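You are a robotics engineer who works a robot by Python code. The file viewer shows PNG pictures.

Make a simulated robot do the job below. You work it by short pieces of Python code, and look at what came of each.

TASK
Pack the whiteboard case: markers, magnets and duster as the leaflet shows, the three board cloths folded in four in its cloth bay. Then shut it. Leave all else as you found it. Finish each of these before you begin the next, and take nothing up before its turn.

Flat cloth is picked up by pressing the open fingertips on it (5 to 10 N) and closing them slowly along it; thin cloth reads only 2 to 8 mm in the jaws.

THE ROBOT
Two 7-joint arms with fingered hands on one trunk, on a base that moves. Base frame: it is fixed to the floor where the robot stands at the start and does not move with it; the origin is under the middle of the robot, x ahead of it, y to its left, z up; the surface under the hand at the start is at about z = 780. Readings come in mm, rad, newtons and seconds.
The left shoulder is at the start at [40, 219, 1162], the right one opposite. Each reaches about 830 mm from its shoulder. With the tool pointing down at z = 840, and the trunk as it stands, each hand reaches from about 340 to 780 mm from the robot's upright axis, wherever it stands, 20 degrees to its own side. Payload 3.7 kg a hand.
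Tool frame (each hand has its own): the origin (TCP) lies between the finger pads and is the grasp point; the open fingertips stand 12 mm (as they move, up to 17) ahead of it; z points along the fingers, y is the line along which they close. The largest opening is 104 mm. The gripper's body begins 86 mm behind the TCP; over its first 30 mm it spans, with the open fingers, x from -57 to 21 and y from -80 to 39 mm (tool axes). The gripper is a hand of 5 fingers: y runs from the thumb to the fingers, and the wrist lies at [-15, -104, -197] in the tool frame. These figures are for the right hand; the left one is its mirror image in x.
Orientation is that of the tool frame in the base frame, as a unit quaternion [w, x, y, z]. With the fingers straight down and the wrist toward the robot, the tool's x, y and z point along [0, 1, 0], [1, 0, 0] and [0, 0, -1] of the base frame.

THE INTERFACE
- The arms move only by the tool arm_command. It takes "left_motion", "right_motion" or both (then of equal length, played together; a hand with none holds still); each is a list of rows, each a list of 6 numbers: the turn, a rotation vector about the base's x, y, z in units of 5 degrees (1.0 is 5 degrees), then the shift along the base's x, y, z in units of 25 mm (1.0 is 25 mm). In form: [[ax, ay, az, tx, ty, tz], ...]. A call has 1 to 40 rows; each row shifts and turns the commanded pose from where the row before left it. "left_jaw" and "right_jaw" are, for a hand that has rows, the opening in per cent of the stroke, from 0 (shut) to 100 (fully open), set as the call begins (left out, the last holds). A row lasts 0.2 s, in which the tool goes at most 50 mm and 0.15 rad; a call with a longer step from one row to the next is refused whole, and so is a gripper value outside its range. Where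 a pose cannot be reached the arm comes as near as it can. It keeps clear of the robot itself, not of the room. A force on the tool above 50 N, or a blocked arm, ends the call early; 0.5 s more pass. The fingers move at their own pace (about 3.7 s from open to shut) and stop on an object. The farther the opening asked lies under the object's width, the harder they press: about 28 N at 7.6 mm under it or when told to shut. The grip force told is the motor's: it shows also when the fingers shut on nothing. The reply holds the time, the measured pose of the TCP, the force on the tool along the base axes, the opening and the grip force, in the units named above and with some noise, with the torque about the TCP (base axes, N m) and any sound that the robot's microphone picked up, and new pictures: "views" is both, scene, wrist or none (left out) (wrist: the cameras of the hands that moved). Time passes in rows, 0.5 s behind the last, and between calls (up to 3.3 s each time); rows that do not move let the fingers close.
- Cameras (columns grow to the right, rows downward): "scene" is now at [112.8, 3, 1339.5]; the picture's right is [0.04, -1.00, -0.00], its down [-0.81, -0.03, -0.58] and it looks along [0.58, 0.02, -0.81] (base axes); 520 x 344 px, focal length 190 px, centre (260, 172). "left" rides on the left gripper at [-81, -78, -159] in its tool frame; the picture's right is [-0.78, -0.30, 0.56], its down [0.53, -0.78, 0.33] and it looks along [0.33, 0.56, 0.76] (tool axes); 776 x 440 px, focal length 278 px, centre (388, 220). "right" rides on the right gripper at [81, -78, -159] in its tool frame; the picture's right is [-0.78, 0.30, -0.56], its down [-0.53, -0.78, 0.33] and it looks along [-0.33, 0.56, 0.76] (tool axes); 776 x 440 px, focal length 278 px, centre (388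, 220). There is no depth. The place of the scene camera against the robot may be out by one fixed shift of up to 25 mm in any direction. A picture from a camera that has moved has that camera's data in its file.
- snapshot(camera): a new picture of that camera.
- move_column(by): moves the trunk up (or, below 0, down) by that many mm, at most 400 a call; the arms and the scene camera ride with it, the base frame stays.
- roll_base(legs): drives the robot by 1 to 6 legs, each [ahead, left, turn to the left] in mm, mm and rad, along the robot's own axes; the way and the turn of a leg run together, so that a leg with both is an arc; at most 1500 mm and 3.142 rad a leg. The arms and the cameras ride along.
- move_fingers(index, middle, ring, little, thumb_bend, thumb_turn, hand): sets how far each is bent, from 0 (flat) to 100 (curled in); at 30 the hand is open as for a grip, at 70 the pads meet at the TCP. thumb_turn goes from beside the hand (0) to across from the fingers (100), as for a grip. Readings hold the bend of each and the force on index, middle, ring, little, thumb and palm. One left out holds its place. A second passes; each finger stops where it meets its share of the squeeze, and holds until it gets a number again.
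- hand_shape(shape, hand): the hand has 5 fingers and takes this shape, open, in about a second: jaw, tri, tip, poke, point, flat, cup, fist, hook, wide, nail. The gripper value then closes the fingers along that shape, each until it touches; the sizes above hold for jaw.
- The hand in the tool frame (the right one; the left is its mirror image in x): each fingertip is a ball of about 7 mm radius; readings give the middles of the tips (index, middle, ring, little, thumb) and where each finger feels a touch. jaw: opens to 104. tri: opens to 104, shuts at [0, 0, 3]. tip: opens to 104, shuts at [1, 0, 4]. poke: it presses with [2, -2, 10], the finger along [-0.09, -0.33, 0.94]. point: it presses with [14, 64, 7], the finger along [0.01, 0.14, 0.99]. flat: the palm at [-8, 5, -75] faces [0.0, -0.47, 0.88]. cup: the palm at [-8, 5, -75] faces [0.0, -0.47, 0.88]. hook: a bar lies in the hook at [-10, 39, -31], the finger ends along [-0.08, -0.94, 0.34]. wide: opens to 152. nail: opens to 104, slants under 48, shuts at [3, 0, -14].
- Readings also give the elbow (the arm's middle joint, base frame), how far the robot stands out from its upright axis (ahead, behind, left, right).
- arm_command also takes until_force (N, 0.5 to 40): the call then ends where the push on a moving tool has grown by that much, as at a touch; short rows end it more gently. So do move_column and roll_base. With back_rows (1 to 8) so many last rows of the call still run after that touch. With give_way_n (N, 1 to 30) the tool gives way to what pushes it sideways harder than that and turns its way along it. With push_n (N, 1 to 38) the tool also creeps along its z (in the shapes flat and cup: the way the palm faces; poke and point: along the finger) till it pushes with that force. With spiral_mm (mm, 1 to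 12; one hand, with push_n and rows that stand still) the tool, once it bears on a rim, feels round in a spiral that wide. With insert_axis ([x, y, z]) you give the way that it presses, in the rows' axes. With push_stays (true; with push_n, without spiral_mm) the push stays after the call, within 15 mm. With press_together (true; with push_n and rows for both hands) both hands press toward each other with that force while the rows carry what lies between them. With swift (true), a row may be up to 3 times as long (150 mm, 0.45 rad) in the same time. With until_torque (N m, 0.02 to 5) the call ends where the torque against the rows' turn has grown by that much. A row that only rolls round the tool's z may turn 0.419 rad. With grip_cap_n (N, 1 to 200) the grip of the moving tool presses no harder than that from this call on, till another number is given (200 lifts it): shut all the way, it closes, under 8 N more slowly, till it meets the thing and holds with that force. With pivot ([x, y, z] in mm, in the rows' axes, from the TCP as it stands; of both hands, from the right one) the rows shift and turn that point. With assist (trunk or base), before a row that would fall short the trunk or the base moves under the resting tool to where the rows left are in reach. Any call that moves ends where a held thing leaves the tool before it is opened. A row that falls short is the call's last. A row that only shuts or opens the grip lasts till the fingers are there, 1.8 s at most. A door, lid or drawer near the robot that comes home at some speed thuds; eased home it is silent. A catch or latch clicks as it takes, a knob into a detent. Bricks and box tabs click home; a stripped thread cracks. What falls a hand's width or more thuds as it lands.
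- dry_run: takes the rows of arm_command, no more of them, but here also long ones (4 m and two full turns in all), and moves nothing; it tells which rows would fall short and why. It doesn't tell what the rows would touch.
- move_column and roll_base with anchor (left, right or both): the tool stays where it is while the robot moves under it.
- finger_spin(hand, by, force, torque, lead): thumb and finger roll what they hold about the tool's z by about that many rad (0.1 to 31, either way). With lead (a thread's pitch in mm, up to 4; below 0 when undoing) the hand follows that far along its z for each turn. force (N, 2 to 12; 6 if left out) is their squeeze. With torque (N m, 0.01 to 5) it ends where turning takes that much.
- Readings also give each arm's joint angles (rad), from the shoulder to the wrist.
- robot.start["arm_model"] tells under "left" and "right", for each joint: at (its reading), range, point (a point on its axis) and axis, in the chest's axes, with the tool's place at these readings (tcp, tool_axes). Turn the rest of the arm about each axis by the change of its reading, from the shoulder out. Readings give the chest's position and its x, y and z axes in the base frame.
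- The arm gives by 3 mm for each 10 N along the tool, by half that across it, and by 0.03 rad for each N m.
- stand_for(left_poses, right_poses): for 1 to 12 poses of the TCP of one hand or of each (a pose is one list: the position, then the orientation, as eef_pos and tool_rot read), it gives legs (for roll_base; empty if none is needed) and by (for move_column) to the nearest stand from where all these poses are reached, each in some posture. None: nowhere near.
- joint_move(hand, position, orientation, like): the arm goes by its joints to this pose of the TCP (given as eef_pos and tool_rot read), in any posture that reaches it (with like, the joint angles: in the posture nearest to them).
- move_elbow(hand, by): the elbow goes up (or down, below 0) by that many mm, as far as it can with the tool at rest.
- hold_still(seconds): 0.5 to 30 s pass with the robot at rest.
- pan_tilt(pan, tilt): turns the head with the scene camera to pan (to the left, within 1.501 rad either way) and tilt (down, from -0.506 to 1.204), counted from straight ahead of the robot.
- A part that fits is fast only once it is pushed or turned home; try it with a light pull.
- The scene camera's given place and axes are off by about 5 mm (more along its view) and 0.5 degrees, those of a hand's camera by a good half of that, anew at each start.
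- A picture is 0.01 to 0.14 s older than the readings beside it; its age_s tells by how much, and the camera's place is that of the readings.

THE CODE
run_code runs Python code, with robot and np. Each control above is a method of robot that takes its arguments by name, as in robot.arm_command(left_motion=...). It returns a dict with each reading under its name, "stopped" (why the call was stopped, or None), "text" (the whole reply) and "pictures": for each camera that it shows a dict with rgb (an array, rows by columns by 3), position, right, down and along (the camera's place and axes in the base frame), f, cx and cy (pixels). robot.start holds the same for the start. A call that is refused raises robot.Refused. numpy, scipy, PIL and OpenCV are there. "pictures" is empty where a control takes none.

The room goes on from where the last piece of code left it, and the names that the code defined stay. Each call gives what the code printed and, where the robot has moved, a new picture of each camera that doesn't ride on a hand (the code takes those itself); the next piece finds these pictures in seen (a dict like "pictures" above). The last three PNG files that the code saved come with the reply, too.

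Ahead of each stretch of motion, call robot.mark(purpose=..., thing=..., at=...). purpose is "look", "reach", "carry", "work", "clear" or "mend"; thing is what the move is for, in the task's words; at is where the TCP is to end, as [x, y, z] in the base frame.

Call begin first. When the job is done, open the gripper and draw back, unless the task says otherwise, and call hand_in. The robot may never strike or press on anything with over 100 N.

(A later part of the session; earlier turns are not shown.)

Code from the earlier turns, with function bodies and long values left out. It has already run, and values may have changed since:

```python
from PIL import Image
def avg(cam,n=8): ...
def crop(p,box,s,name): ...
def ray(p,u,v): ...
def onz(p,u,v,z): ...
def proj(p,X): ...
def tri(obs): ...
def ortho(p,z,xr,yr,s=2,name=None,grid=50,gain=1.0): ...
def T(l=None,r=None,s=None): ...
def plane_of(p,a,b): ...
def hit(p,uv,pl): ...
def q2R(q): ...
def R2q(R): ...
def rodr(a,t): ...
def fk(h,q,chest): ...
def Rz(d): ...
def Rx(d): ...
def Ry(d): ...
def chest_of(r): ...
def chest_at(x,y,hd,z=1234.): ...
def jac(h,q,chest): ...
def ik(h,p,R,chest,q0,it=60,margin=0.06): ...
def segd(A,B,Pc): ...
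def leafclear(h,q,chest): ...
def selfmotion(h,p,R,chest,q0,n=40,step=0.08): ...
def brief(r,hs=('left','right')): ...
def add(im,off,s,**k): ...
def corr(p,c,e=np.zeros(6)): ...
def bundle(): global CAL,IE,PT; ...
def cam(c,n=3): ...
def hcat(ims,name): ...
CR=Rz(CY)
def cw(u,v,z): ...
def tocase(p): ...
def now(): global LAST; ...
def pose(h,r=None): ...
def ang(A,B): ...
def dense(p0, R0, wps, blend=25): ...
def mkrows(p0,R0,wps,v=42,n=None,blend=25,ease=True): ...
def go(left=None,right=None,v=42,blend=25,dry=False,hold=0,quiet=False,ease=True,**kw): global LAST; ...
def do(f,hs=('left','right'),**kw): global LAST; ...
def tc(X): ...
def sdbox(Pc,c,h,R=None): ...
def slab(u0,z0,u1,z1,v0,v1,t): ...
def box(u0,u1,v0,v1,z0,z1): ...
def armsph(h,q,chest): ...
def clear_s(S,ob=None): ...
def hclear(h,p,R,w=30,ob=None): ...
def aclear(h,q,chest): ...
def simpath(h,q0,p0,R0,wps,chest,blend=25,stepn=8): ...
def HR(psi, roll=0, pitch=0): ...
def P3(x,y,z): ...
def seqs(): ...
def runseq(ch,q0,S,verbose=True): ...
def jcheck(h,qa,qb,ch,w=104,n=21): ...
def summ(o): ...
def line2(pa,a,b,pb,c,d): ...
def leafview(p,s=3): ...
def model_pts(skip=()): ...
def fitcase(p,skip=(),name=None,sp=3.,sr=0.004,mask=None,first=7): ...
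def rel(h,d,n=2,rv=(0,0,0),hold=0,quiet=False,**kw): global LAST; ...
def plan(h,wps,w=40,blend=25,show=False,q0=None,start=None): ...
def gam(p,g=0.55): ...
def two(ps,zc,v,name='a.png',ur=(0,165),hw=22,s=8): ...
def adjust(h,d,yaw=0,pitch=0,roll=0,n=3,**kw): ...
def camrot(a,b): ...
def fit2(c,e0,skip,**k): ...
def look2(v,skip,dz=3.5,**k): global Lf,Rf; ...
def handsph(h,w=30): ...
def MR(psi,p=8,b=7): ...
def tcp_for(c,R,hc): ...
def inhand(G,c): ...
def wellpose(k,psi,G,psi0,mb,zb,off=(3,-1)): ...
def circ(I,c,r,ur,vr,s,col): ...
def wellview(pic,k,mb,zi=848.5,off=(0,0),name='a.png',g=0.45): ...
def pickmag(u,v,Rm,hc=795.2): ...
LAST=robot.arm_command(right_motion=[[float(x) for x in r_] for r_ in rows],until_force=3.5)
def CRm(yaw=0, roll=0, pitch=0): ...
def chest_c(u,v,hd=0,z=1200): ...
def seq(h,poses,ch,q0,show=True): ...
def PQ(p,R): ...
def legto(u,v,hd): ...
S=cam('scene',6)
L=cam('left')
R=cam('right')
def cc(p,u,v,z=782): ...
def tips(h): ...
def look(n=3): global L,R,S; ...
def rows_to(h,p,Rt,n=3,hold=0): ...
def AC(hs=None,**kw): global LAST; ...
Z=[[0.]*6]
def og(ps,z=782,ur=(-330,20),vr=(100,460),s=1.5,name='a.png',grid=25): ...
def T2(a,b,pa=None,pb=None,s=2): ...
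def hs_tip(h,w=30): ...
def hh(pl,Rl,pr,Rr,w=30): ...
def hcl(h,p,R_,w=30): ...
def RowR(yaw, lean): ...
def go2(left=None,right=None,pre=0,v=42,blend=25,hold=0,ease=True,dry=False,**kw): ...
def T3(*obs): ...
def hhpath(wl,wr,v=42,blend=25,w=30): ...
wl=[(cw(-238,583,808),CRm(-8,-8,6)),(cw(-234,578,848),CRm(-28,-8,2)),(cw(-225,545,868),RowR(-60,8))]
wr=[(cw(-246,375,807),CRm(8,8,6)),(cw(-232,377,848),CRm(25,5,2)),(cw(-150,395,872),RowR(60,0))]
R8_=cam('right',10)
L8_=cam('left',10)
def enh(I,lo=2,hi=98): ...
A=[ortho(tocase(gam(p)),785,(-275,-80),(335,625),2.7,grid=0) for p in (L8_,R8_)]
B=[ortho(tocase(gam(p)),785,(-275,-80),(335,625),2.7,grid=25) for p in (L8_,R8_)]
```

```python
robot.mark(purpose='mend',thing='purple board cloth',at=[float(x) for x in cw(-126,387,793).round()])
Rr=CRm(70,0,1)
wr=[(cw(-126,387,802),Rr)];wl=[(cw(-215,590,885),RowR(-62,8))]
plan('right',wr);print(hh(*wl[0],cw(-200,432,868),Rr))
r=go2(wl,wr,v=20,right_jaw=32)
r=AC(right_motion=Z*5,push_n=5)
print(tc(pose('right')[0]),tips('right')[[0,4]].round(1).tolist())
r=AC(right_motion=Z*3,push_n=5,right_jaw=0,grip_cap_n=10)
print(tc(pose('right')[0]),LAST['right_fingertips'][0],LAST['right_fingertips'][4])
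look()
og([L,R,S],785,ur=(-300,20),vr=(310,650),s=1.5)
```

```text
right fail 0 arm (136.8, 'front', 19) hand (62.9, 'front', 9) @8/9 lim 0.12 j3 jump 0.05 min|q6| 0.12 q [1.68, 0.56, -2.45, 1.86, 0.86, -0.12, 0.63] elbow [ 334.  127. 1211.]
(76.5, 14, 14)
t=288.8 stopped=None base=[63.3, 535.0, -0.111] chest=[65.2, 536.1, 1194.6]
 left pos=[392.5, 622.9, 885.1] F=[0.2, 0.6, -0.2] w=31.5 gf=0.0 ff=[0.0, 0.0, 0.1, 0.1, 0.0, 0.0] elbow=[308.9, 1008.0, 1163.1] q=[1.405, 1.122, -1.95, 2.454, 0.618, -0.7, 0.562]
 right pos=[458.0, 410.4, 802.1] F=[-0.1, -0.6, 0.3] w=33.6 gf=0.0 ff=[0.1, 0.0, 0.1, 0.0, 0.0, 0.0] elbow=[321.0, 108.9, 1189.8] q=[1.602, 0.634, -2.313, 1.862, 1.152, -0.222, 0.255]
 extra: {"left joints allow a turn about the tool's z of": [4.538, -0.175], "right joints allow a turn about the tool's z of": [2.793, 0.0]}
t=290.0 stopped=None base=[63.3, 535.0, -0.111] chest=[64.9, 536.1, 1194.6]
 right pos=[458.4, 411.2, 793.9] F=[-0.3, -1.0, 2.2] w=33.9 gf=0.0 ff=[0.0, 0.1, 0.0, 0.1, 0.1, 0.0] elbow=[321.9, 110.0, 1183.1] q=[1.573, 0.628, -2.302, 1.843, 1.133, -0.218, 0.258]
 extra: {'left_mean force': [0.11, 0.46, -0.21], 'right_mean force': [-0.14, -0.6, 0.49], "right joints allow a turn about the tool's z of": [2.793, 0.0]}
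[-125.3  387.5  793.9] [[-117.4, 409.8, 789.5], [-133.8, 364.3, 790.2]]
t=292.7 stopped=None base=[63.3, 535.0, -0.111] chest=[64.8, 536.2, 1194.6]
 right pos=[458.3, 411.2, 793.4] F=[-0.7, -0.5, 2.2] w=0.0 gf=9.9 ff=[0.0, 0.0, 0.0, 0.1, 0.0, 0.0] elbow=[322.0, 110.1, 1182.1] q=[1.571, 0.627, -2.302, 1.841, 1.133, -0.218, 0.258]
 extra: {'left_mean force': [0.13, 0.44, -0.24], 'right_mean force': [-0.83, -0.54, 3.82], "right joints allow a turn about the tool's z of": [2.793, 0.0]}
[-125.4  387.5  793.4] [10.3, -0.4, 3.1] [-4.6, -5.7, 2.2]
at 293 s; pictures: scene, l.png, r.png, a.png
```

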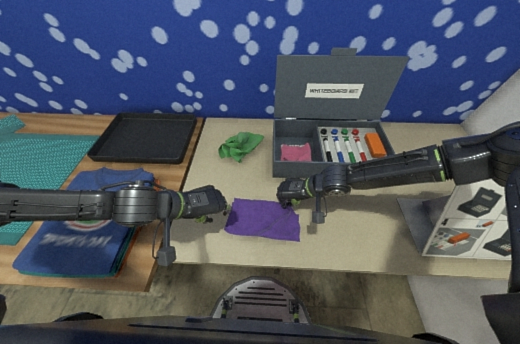

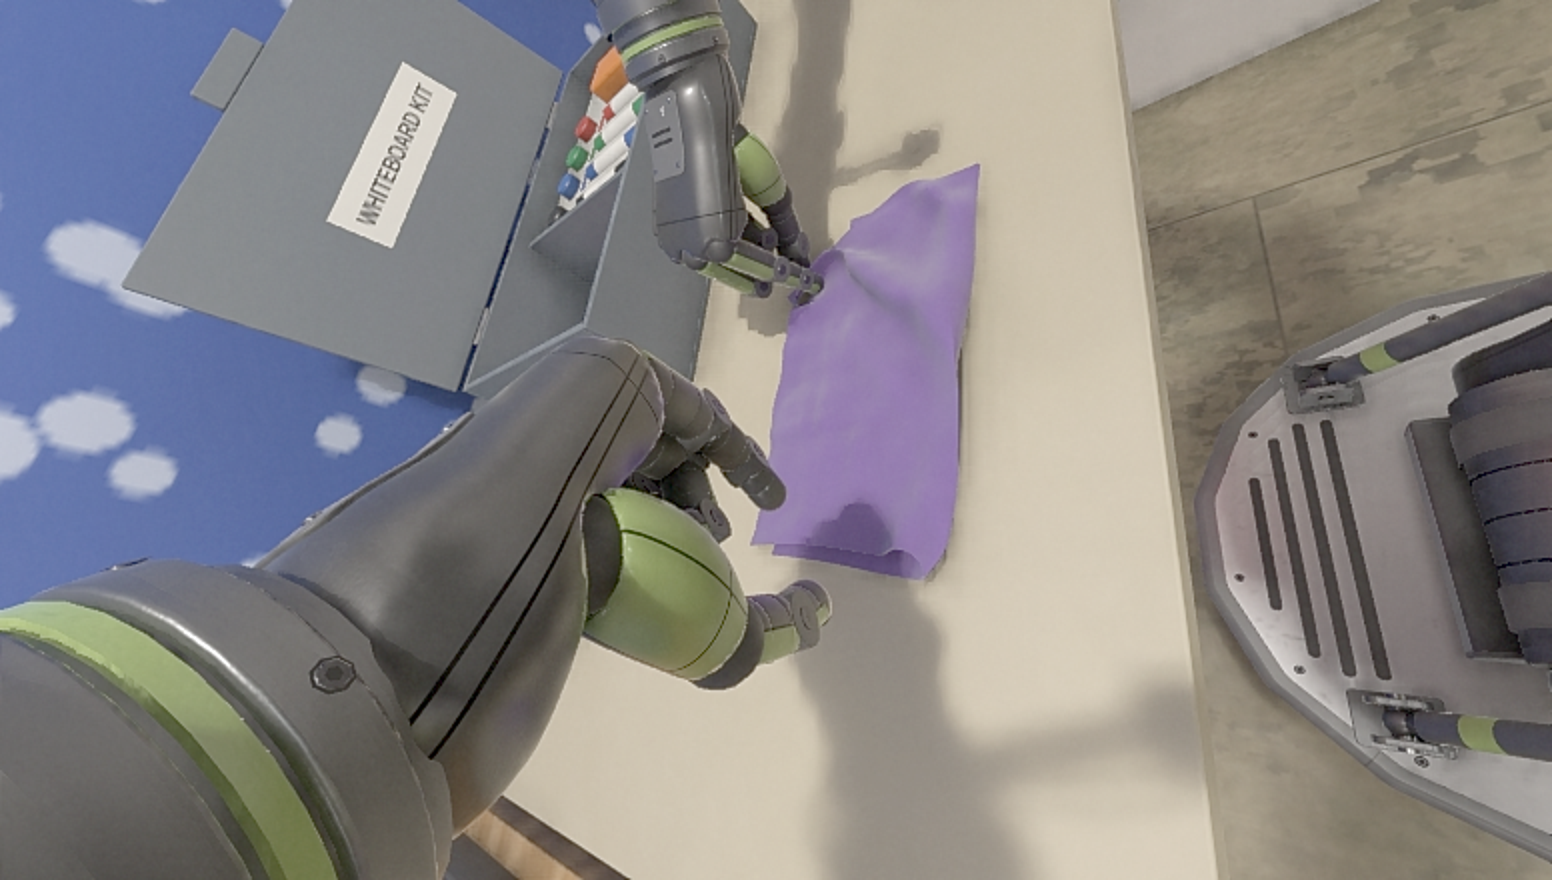

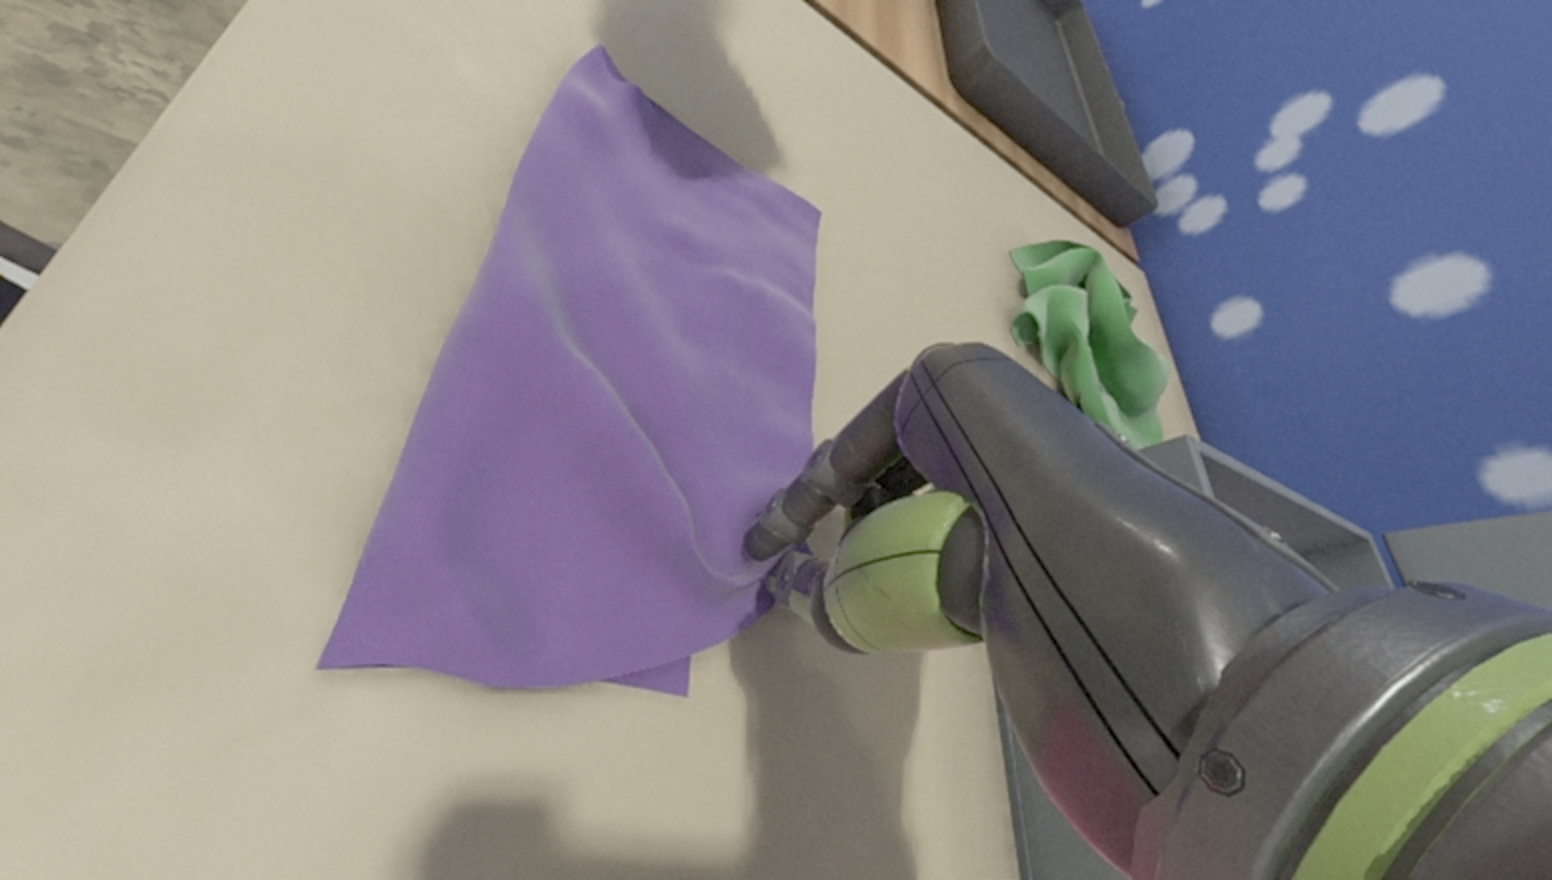

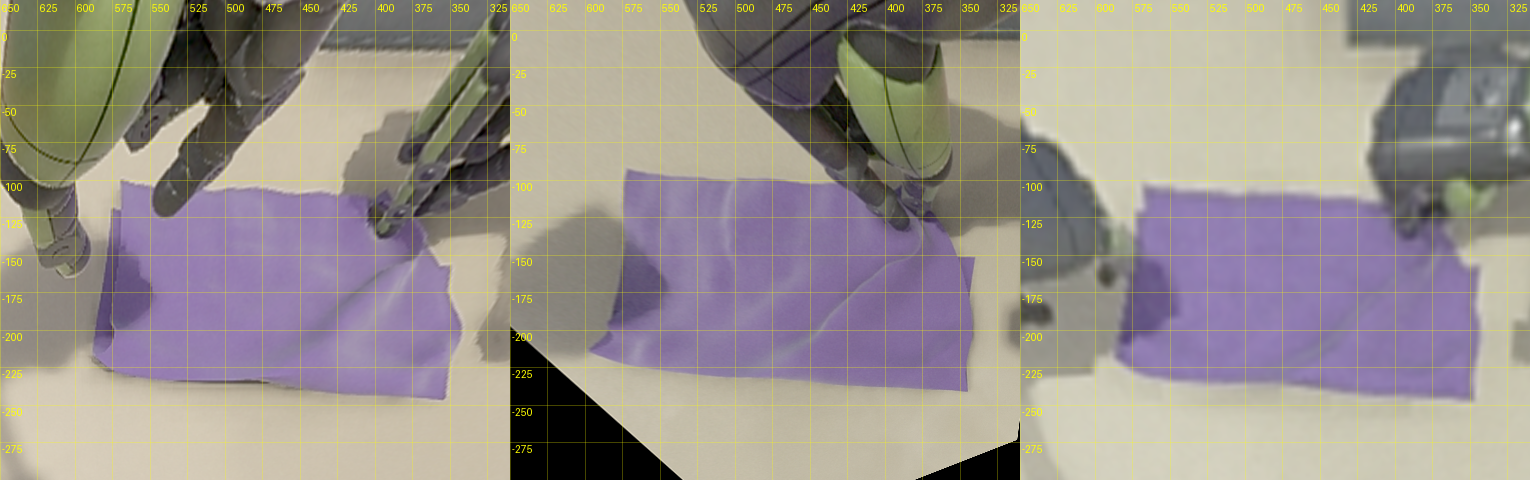

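```python
Rr=pose('right')[1]
wr=[(cw(-132,392,825),Rr),(cw(-170,412,865),CRm(62,0,0)),(cw(-200,425,872),CRm(58,0,0))]
plan('right',wr,show=2)
sm=selfmotion('right',*pose('right'),chest_of(LAST),np.array(LAST['right_joint angles']))
for q in sm[::5]:print(q.round(2).tolist(),fk('right',q,chest_of(LAST))[2][3].round())
```

```text
right fail 0 arm (118.5, 'leaf', 7) hand (61.9, 'front', 9) @0/14 lim 0.23 j4 jump 0.07 min|q6| 0.20 q [1.47, 0.73, -1.97, 2.28, 0.69, -0.79, 0.88] elbow [ 299.   90. 1162.]
    [458. 411. 793.] [1.58, 0.62, -2.32, 1.83, 1.15, -0.2, 0.25] (124.3, 'front', 19) (61.9, 'front', 9)
    [454. 415. 813.] [1.62, 0.64, -2.31, 1.89, 1.16, -0.24, 0.26] (135.2, 'leaf', 7) (67.1, 'front', 9)
    [446. 421. 830.] [1.62, 0.68, -2.24, 1.96, 1.09, -0.33, 0.35] (135.3, 'leaf', 7) (78.8, 'front', 9)
    [435. 428. 844.] [1.58, 0.72, -2.14, 2.04, 0.97, -0.45, 0.49] (131.7, 'leaf', 7) (94.5, 'front', 9)
    [422. 437. 857.] [1.55, 0.74, -2.07, 2.12, 0.87, -0.56, 0.62] (128.7, 'leaf', 7) (109.8, 'front', 21)
    [408. 446. 866.] [1.51, 0.74, -2.02, 2.2, 0.78, -0.67, 0.75] (124.9, 'leaf', 7) (126.8, 'front', 21)
    [391. 455. 871.] [1.47, 0.74, -1.98, 2.27, 0.7, -0.77, 0.86] (119.4, 'leaf', 7) (145.3, 'front', 21)
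[1.72, 0.48, -2.54, 1.83, 0.02, -0.07, 1.52] [ 346.  147. 1221.]
[1.71, 0.5, -2.52, 1.83, 0.29, -0.07, 1.23] [ 344.  143. 1218.]
[1.71, 0.49, -2.54, 1.83, 0.13, -0.07, 1.41] [ 345.  145. 1220.]
[1.7, 0.5, -2.51, 1.83, 0.4, -0.08, 1.12] [ 343.  141. 1216.]
[1.71, 0.49, -2.53, 1.83, 0.14, -0.07, 1.4] [ 345.  145. 1220.]
[1.7, 0.5, -2.51, 1.83, 0.41, -0.08, 1.11] [ 343.  141. 1216.]
[1.68, 0.52, -2.48, 1.83, 0.68, -0.09, 0.82] [ 340.  137. 1211.]
[1.65, 0.55, -2.43, 1.83, 0.94, -0.12, 0.53] [ 335.  129. 1203.]
[1.58, 0.62, -2.32, 1.83, 1.15, -0.2, 0.25] [ 324.  114. 1184.]
[1.43, 0.7, -2.1, 1.83, 1.25, -0.35, 0.03] [ 303.   96. 1150.]
[1.23, 0.77, -1.83, 1.83, 1.25, -0.52, -0.1] [ 279.   85. 1110.]
[1.02, 0.78, -1.55, 1.83, 1.21, -0.67, -0.19] [ 256.   83. 1071.]
[0.8, 0.76, -1.27, 1.83, 1.16, -0.83, -0.29] [ 233.   91. 1031.]
[0.6, 0.69, -1.0, 1.83, 1.1, -0.99, -0.38] [209. 110. 992.]
[0.43, 0.57, -0.74, 1.83, 1.01, -1.16, -0.49] [187. 141. 953.]
[0.3, 0.41, -0.5, 1.83, 0.9, -1.34, -0.62] [168. 187. 919.]
[0.21, 0.21, -0.3, 1.83, 0.77, -1.51, -0.78] [155. 244. 895.]
at 293 s; pictures: none, as the robot has not moved
```

```python
robot.mark(purpose='mend',thing='purple board cloth',at=[float(x) for x in wr[-1][0].round()])
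r=go2(None,wr,v=15,blend=15)
print(tc(pose('right')[0]),LAST['right_fingertips'][0],LAST['right_fingertips'][4])
look()
og([L,R,S],785,ur=(-300,20),vr=(310,650),s=1.5)
```

```text
t=296.3 stopped=None base=[63.3, 535.0, -0.111] chest=[64.7, 536.2, 1195.0]
 right pos=[388.7, 456.8, 871.6] F=[-0.1, -0.6, -0.1] w=0.0 gf=10.1 ff=[0.0, 0.1, 0.0, 0.0, 0.0, 0.1] elbow=[295.0, 85.0, 1151.0] q=[1.417, 0.749, -1.92, 2.288, 0.688, -0.815, 0.85]
 extra: {"right joints allow a turn about the tool's z of": [2.094, -0.349]}
[-199.7  424.9  871.6] [1.7, 1.1, 3.5] [-10.0, -4.8, 1.9]
at 296 s; pictures: scene, l.png, r.png, a.png
```

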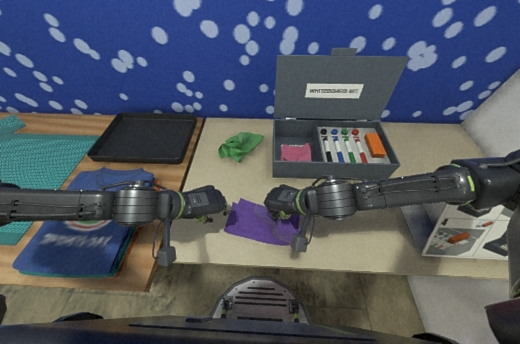

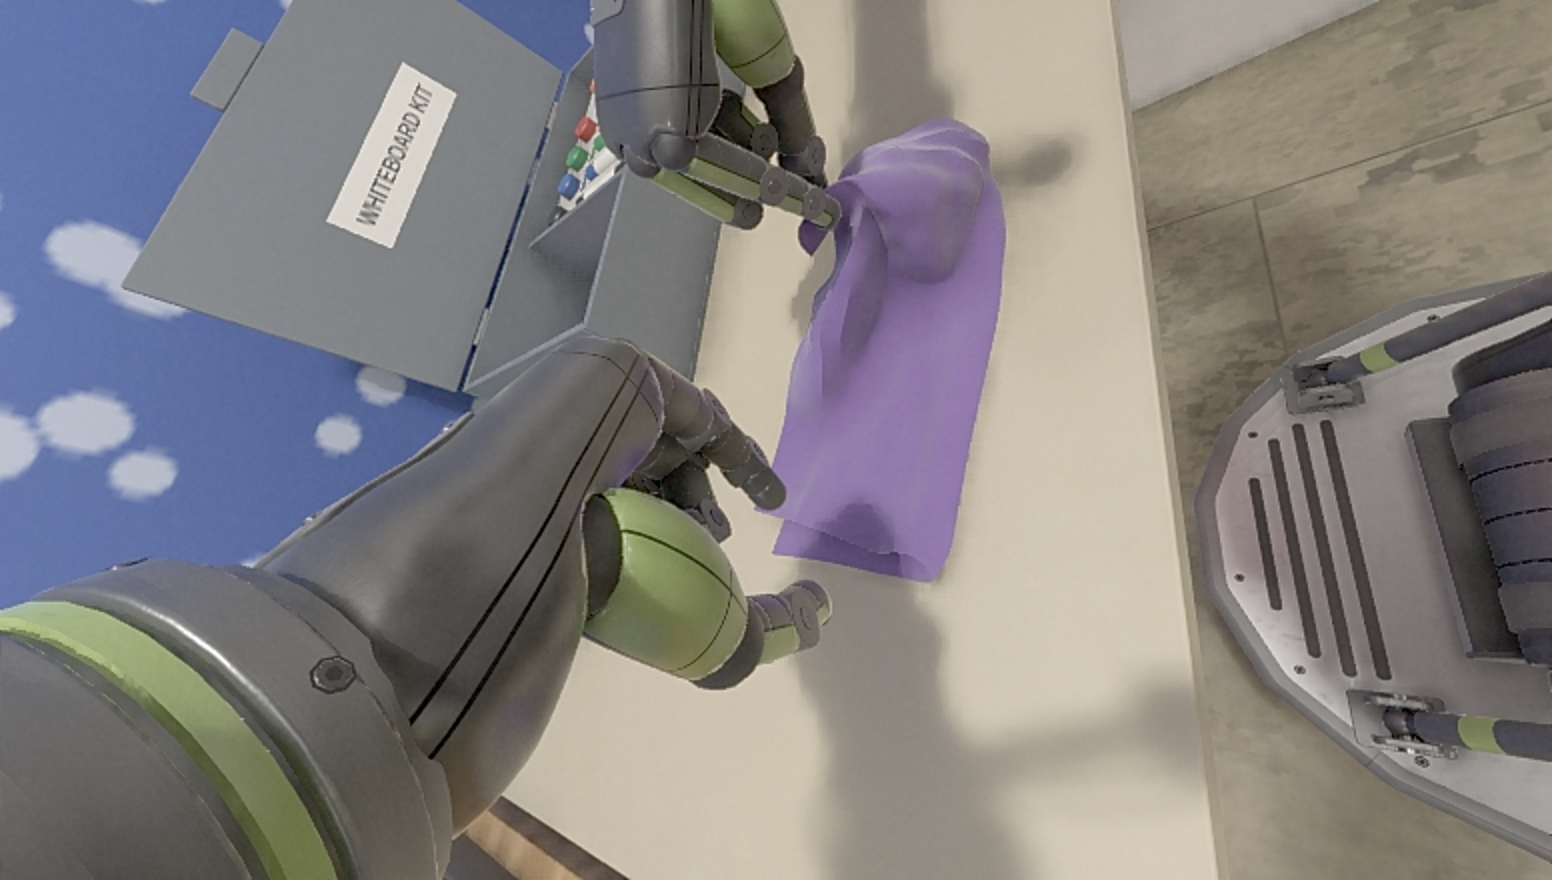

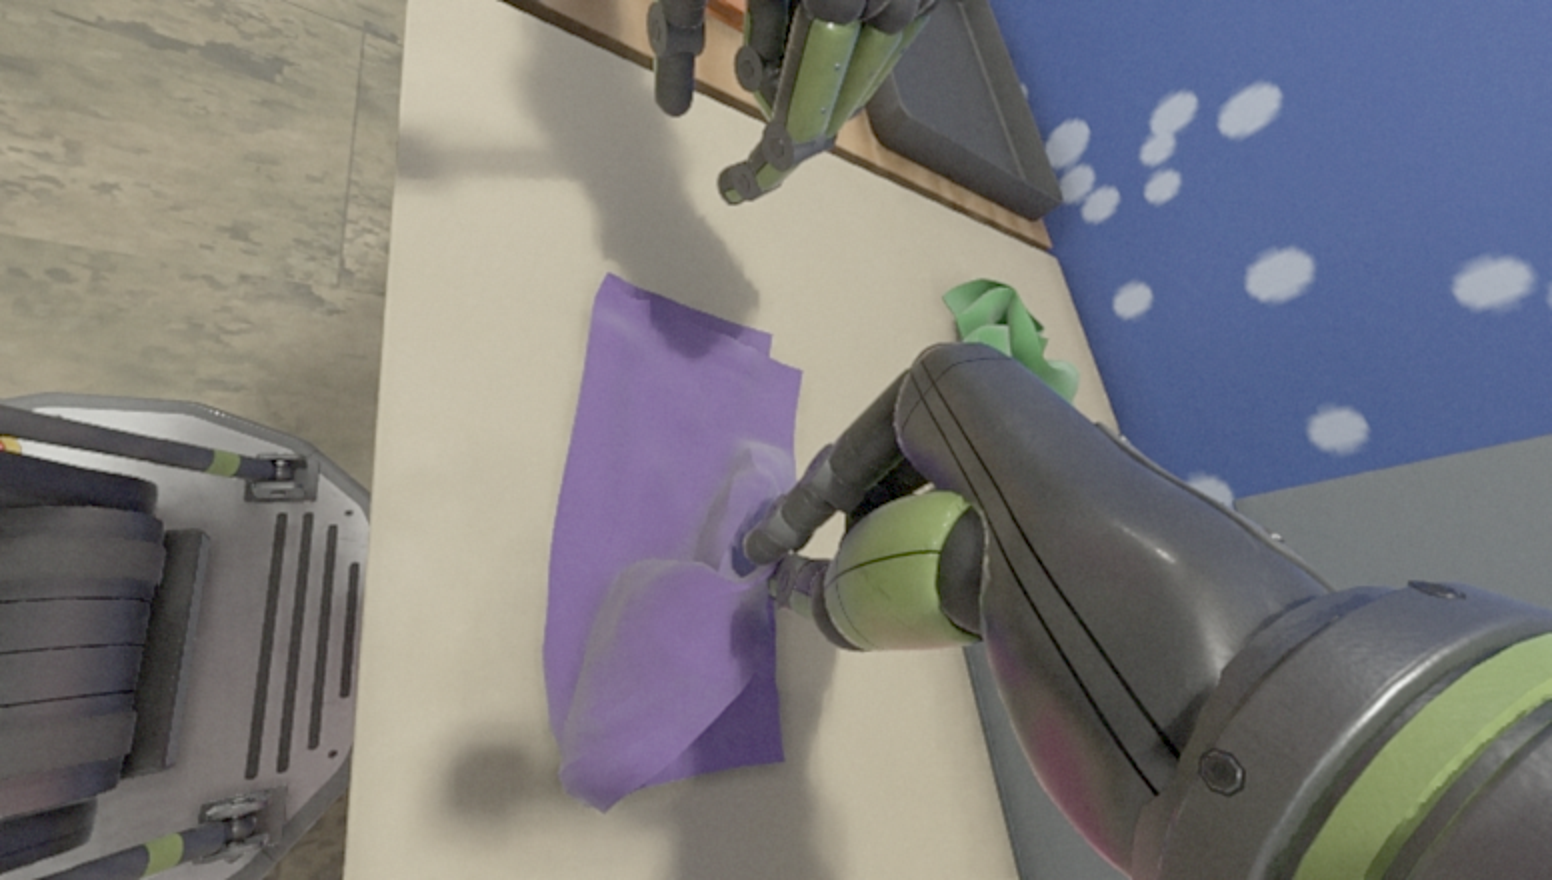

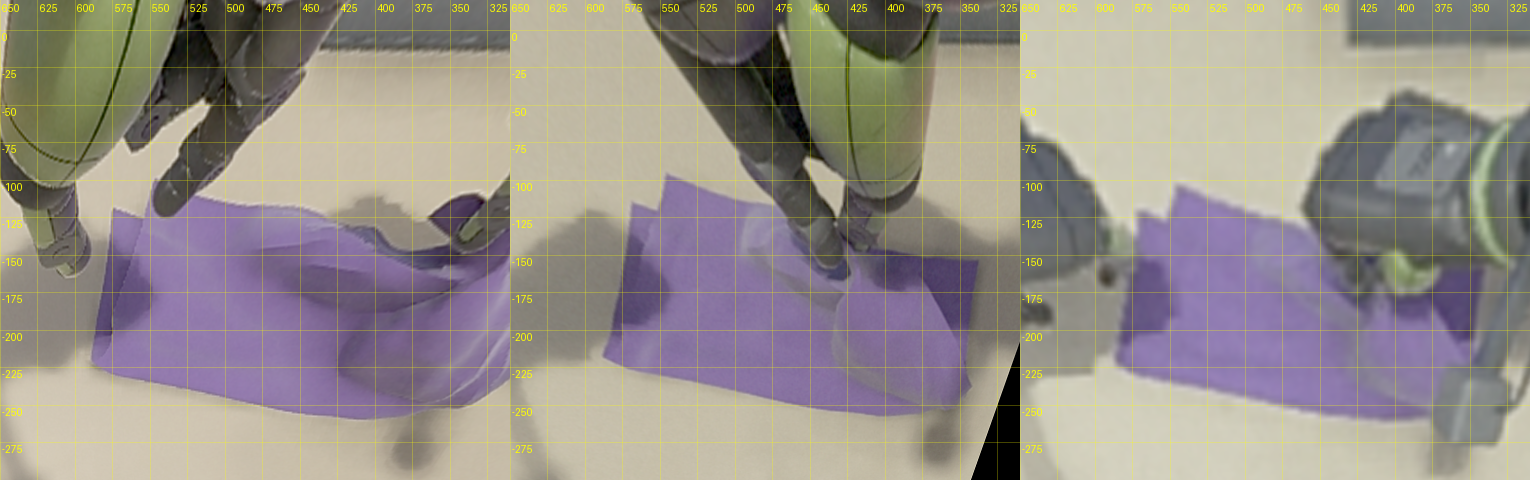

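```python
print(cc(L,755/2,510/2,783),cc(L,773/2,553/2,783),cc(R,802/2,371/2,783),cc(R,772/2,335/2,783),cc(R,783/2,762/2,783))
Rl=CRm(-75,0,0);Rr=pose('right')[1]
wl=[(cw(-120,548,840),Rl),(cw(-109,536,801),Rl)];wr=[(cw(-200,432,866),Rr)]
plan('left',wl);print(hhpath(wl,wr,v=25,w=5),hh(cw(-120,563,793),Rl,cw(-198,450,864),Rr,0))
```

```text
[-97.8 546.7 783. ] [-117.4  574.1  783. ] [-94.4 547.  783. ] [-113.4  569.9  783. ] [-152.9  337.4  783. ]
left fail 0 arm (229.6, 'lwall', 17) hand (98.9, 'lwall', 9) @16/17 lim 0.07 j4 jump 0.11 min|q6| 0.35 q [1.49, 0.62, -2.14, 1.74, 1.57, -0.35, -0.28] elbow [ 409.  891. 1163.]
[78.4, 67.3, 61.2, 61.3, 65.5, 68.5, 67.5, 68.1] (70.1, 7, 18)
at 296 s; pictures: none, as the robot has not moved
```

```python
Rl=CRm(-90,0,0)
wl=[(cw(-125,545,840),CRm(-85,0,0)),(cw(-112,530,800),Rl)];wr=[(cw(-198,436,864),Rr)]
plan('left',wl)
robot.mark(purpose='mend',thing='purple board cloth',at=[float(x) for x in cw(-119,558,793).round()])
r=go2(wl,wr,v=25,left_jaw=4)
r=AC(left_motion=Z*5,push_n=2.5)
print(tc(pose('left')[0]),tips('left')[[0,4]].round(1).tolist())
look()
og([L,R,S],785,ur=(-300,20),vr=(310,650),s=1.5)
```

```text
left fail 0 arm (215.5, 'lwall', 18) hand (89.2, 'lwall', 9) @19/20 lim 0.07 j4 jump 0.13 min|q6| 0.39 q [1.41, 0.61, -2.0, 1.64, 1.93, -0.54, -0.87] elbow [ 409.  885. 1143.]
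t=298.6 stopped=None base=[63.3, 535.0, -0.111] chest=[65.6, 535.6, 1194.7]
 left pos=[486.8, 551.2, 799.5] F=[0.0, 0.3, -0.1] w=2.4 gf=0.0 ff=[0.1, 0.0, 0.0, 0.0, 0.1, 0.0] elbow=[406.1, 890.0, 1137.8] q=[1.381, 0.628, -1.965, 1.656, 1.885, -0.553, -0.836]
 right pos=[391.7, 466.7, 863.6] F=[-0.2, -0.7, 0.3] w=0.0 gf=9.9 ff=[0.0, 0.0, 0.0, 0.0, 0.0, 0.1] elbow=[303.0, 94.9, 1142.9] q=[1.388, 0.707, -1.911, 2.262, 0.661, -0.829, 0.871]
 extra: {"left joints allow a turn about the tool's z of": [2.618, -0.175], "right joints allow a turn about the tool's z of": [2.094, -0.524]}
t=300.1 stopped=None base=[63.3, 535.0, -0.111] chest=[65.5, 535.3, 1195.0]
 left pos=[487.0, 550.7, 794.4] F=[0.0, 0.5, -0.2] w=2.4 gf=0.1 ff=[0.0, 0.0, 0.1, 0.0, 0.0, 0.1] elbow=[406.1, 888.0, 1133.7] q=[1.368, 0.623, -1.963, 1.646, 1.881, -0.548, -0.841]
 extra: {'left_mean force': [0.02, 0.41, -0.13], 'right_mean force': [-0.3, -0.79, 0.32], "left joints allow a turn about the tool's z of": [2.618, -0.175]}
[-112.6  529.4  794.4] [[-114.1, 520.0, 790.7], [-113.1, 538.6, 790.9]]
at 300 s; pictures: scene, l.png, r.png, a.png
```

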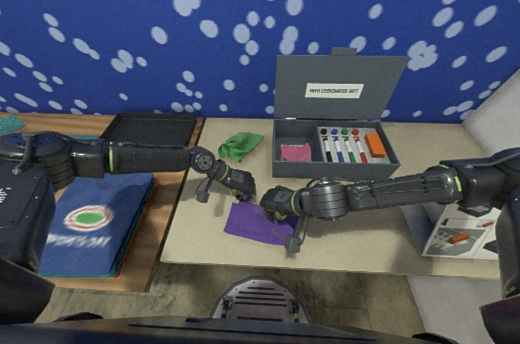

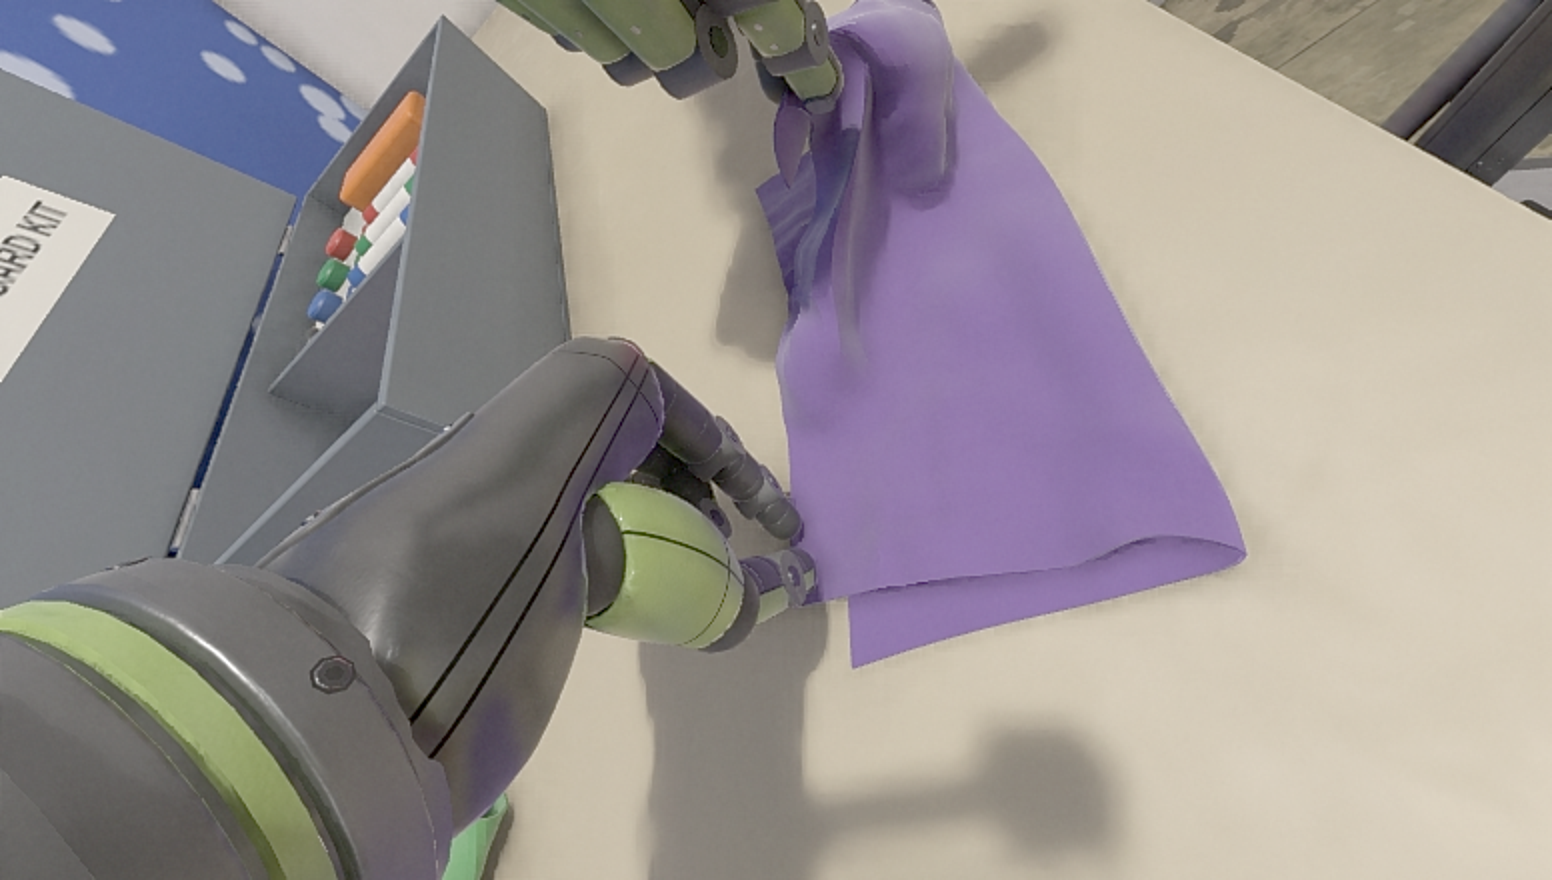

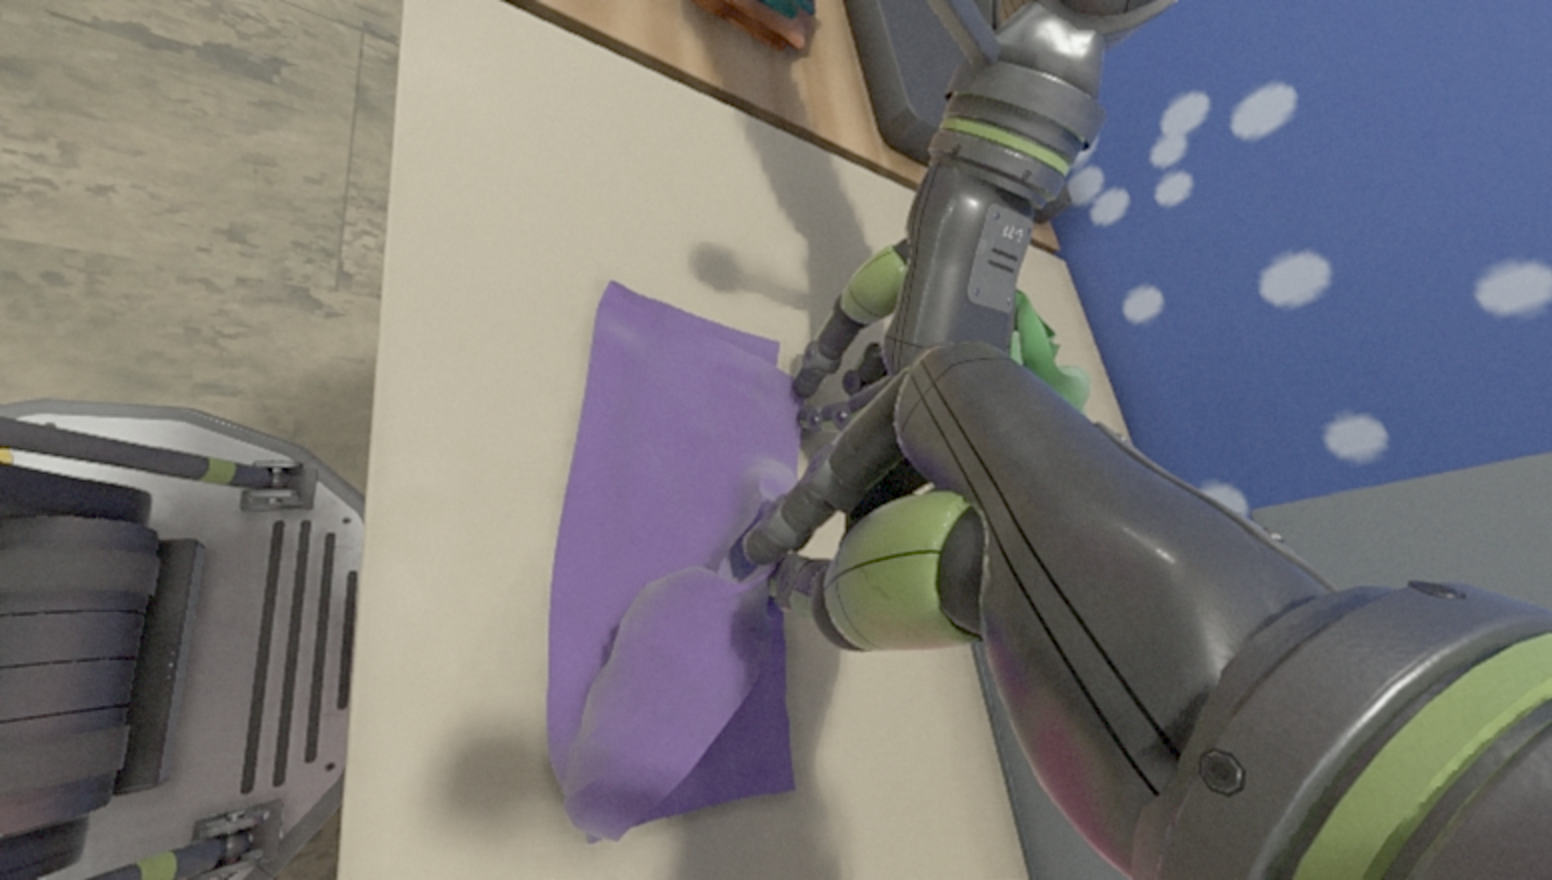

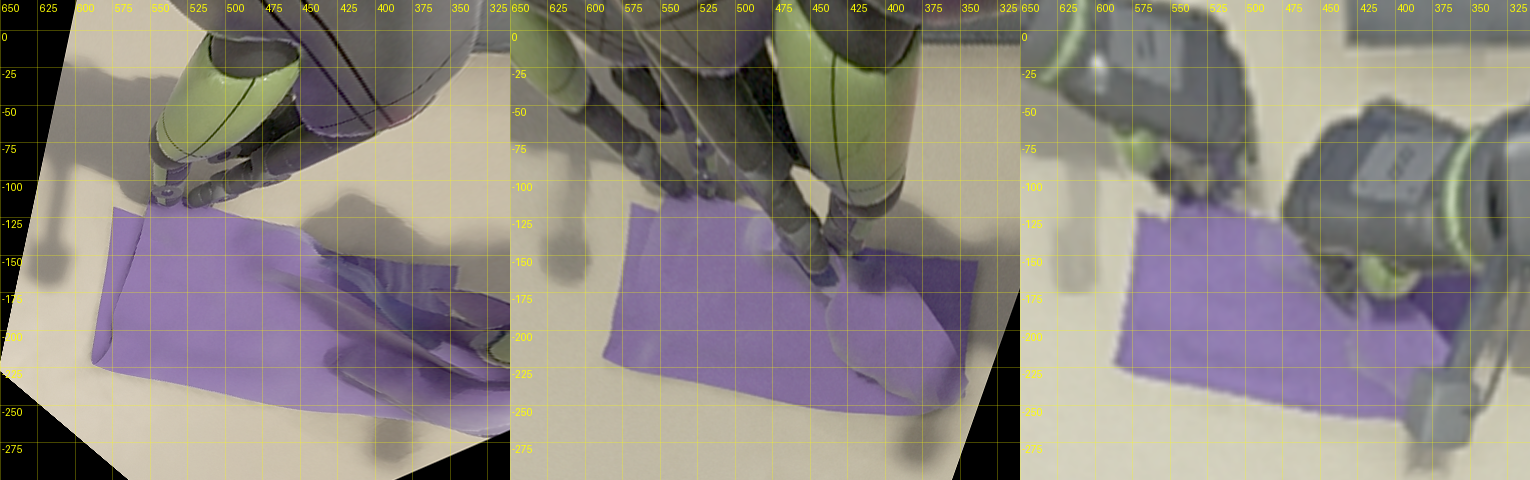

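```python
d=CR@np.array([-7,27,0.])
rows=[[0,0,0,0,0,-1.2/25]]+Z*3+[[0,0,0,*[float(x) for x in d/25/6]]]*6
r=AC(left_motion=rows,push_n=3)
print(tc(pose('left')[0]),tips('left')[[0,4]].round(1).tolist())
look()
og([L,R,S],785,ur=(-300,20),vr=(310,650),s=1.5)
```

```text
t=302.6 stopped=None base=[63.3, 535.0, -0.111] chest=[65.3, 535.5, 1194.9]
 left pos=[483.7, 577.8, 792.3] F=[0.4, -0.6, 4.6] w=4.5 gf=0.2 ff=[0.1, 0.1, 0.0, 0.0, 0.1, 0.0] elbow=[393.0, 911.0, 1131.1] q=[1.344, 0.705, -1.939, 1.674, 1.892, -0.569, -0.911]
 extra: {"left joints allow a turn about the tool's z of": [2.618, -0.175]}
[-119.   555.9  792.3] [[-120.5, 546.6, 788.7], [-119.4, 565.2, 788.7]]
at 303 s; pictures: scene, l.png, r.png, a.png
```

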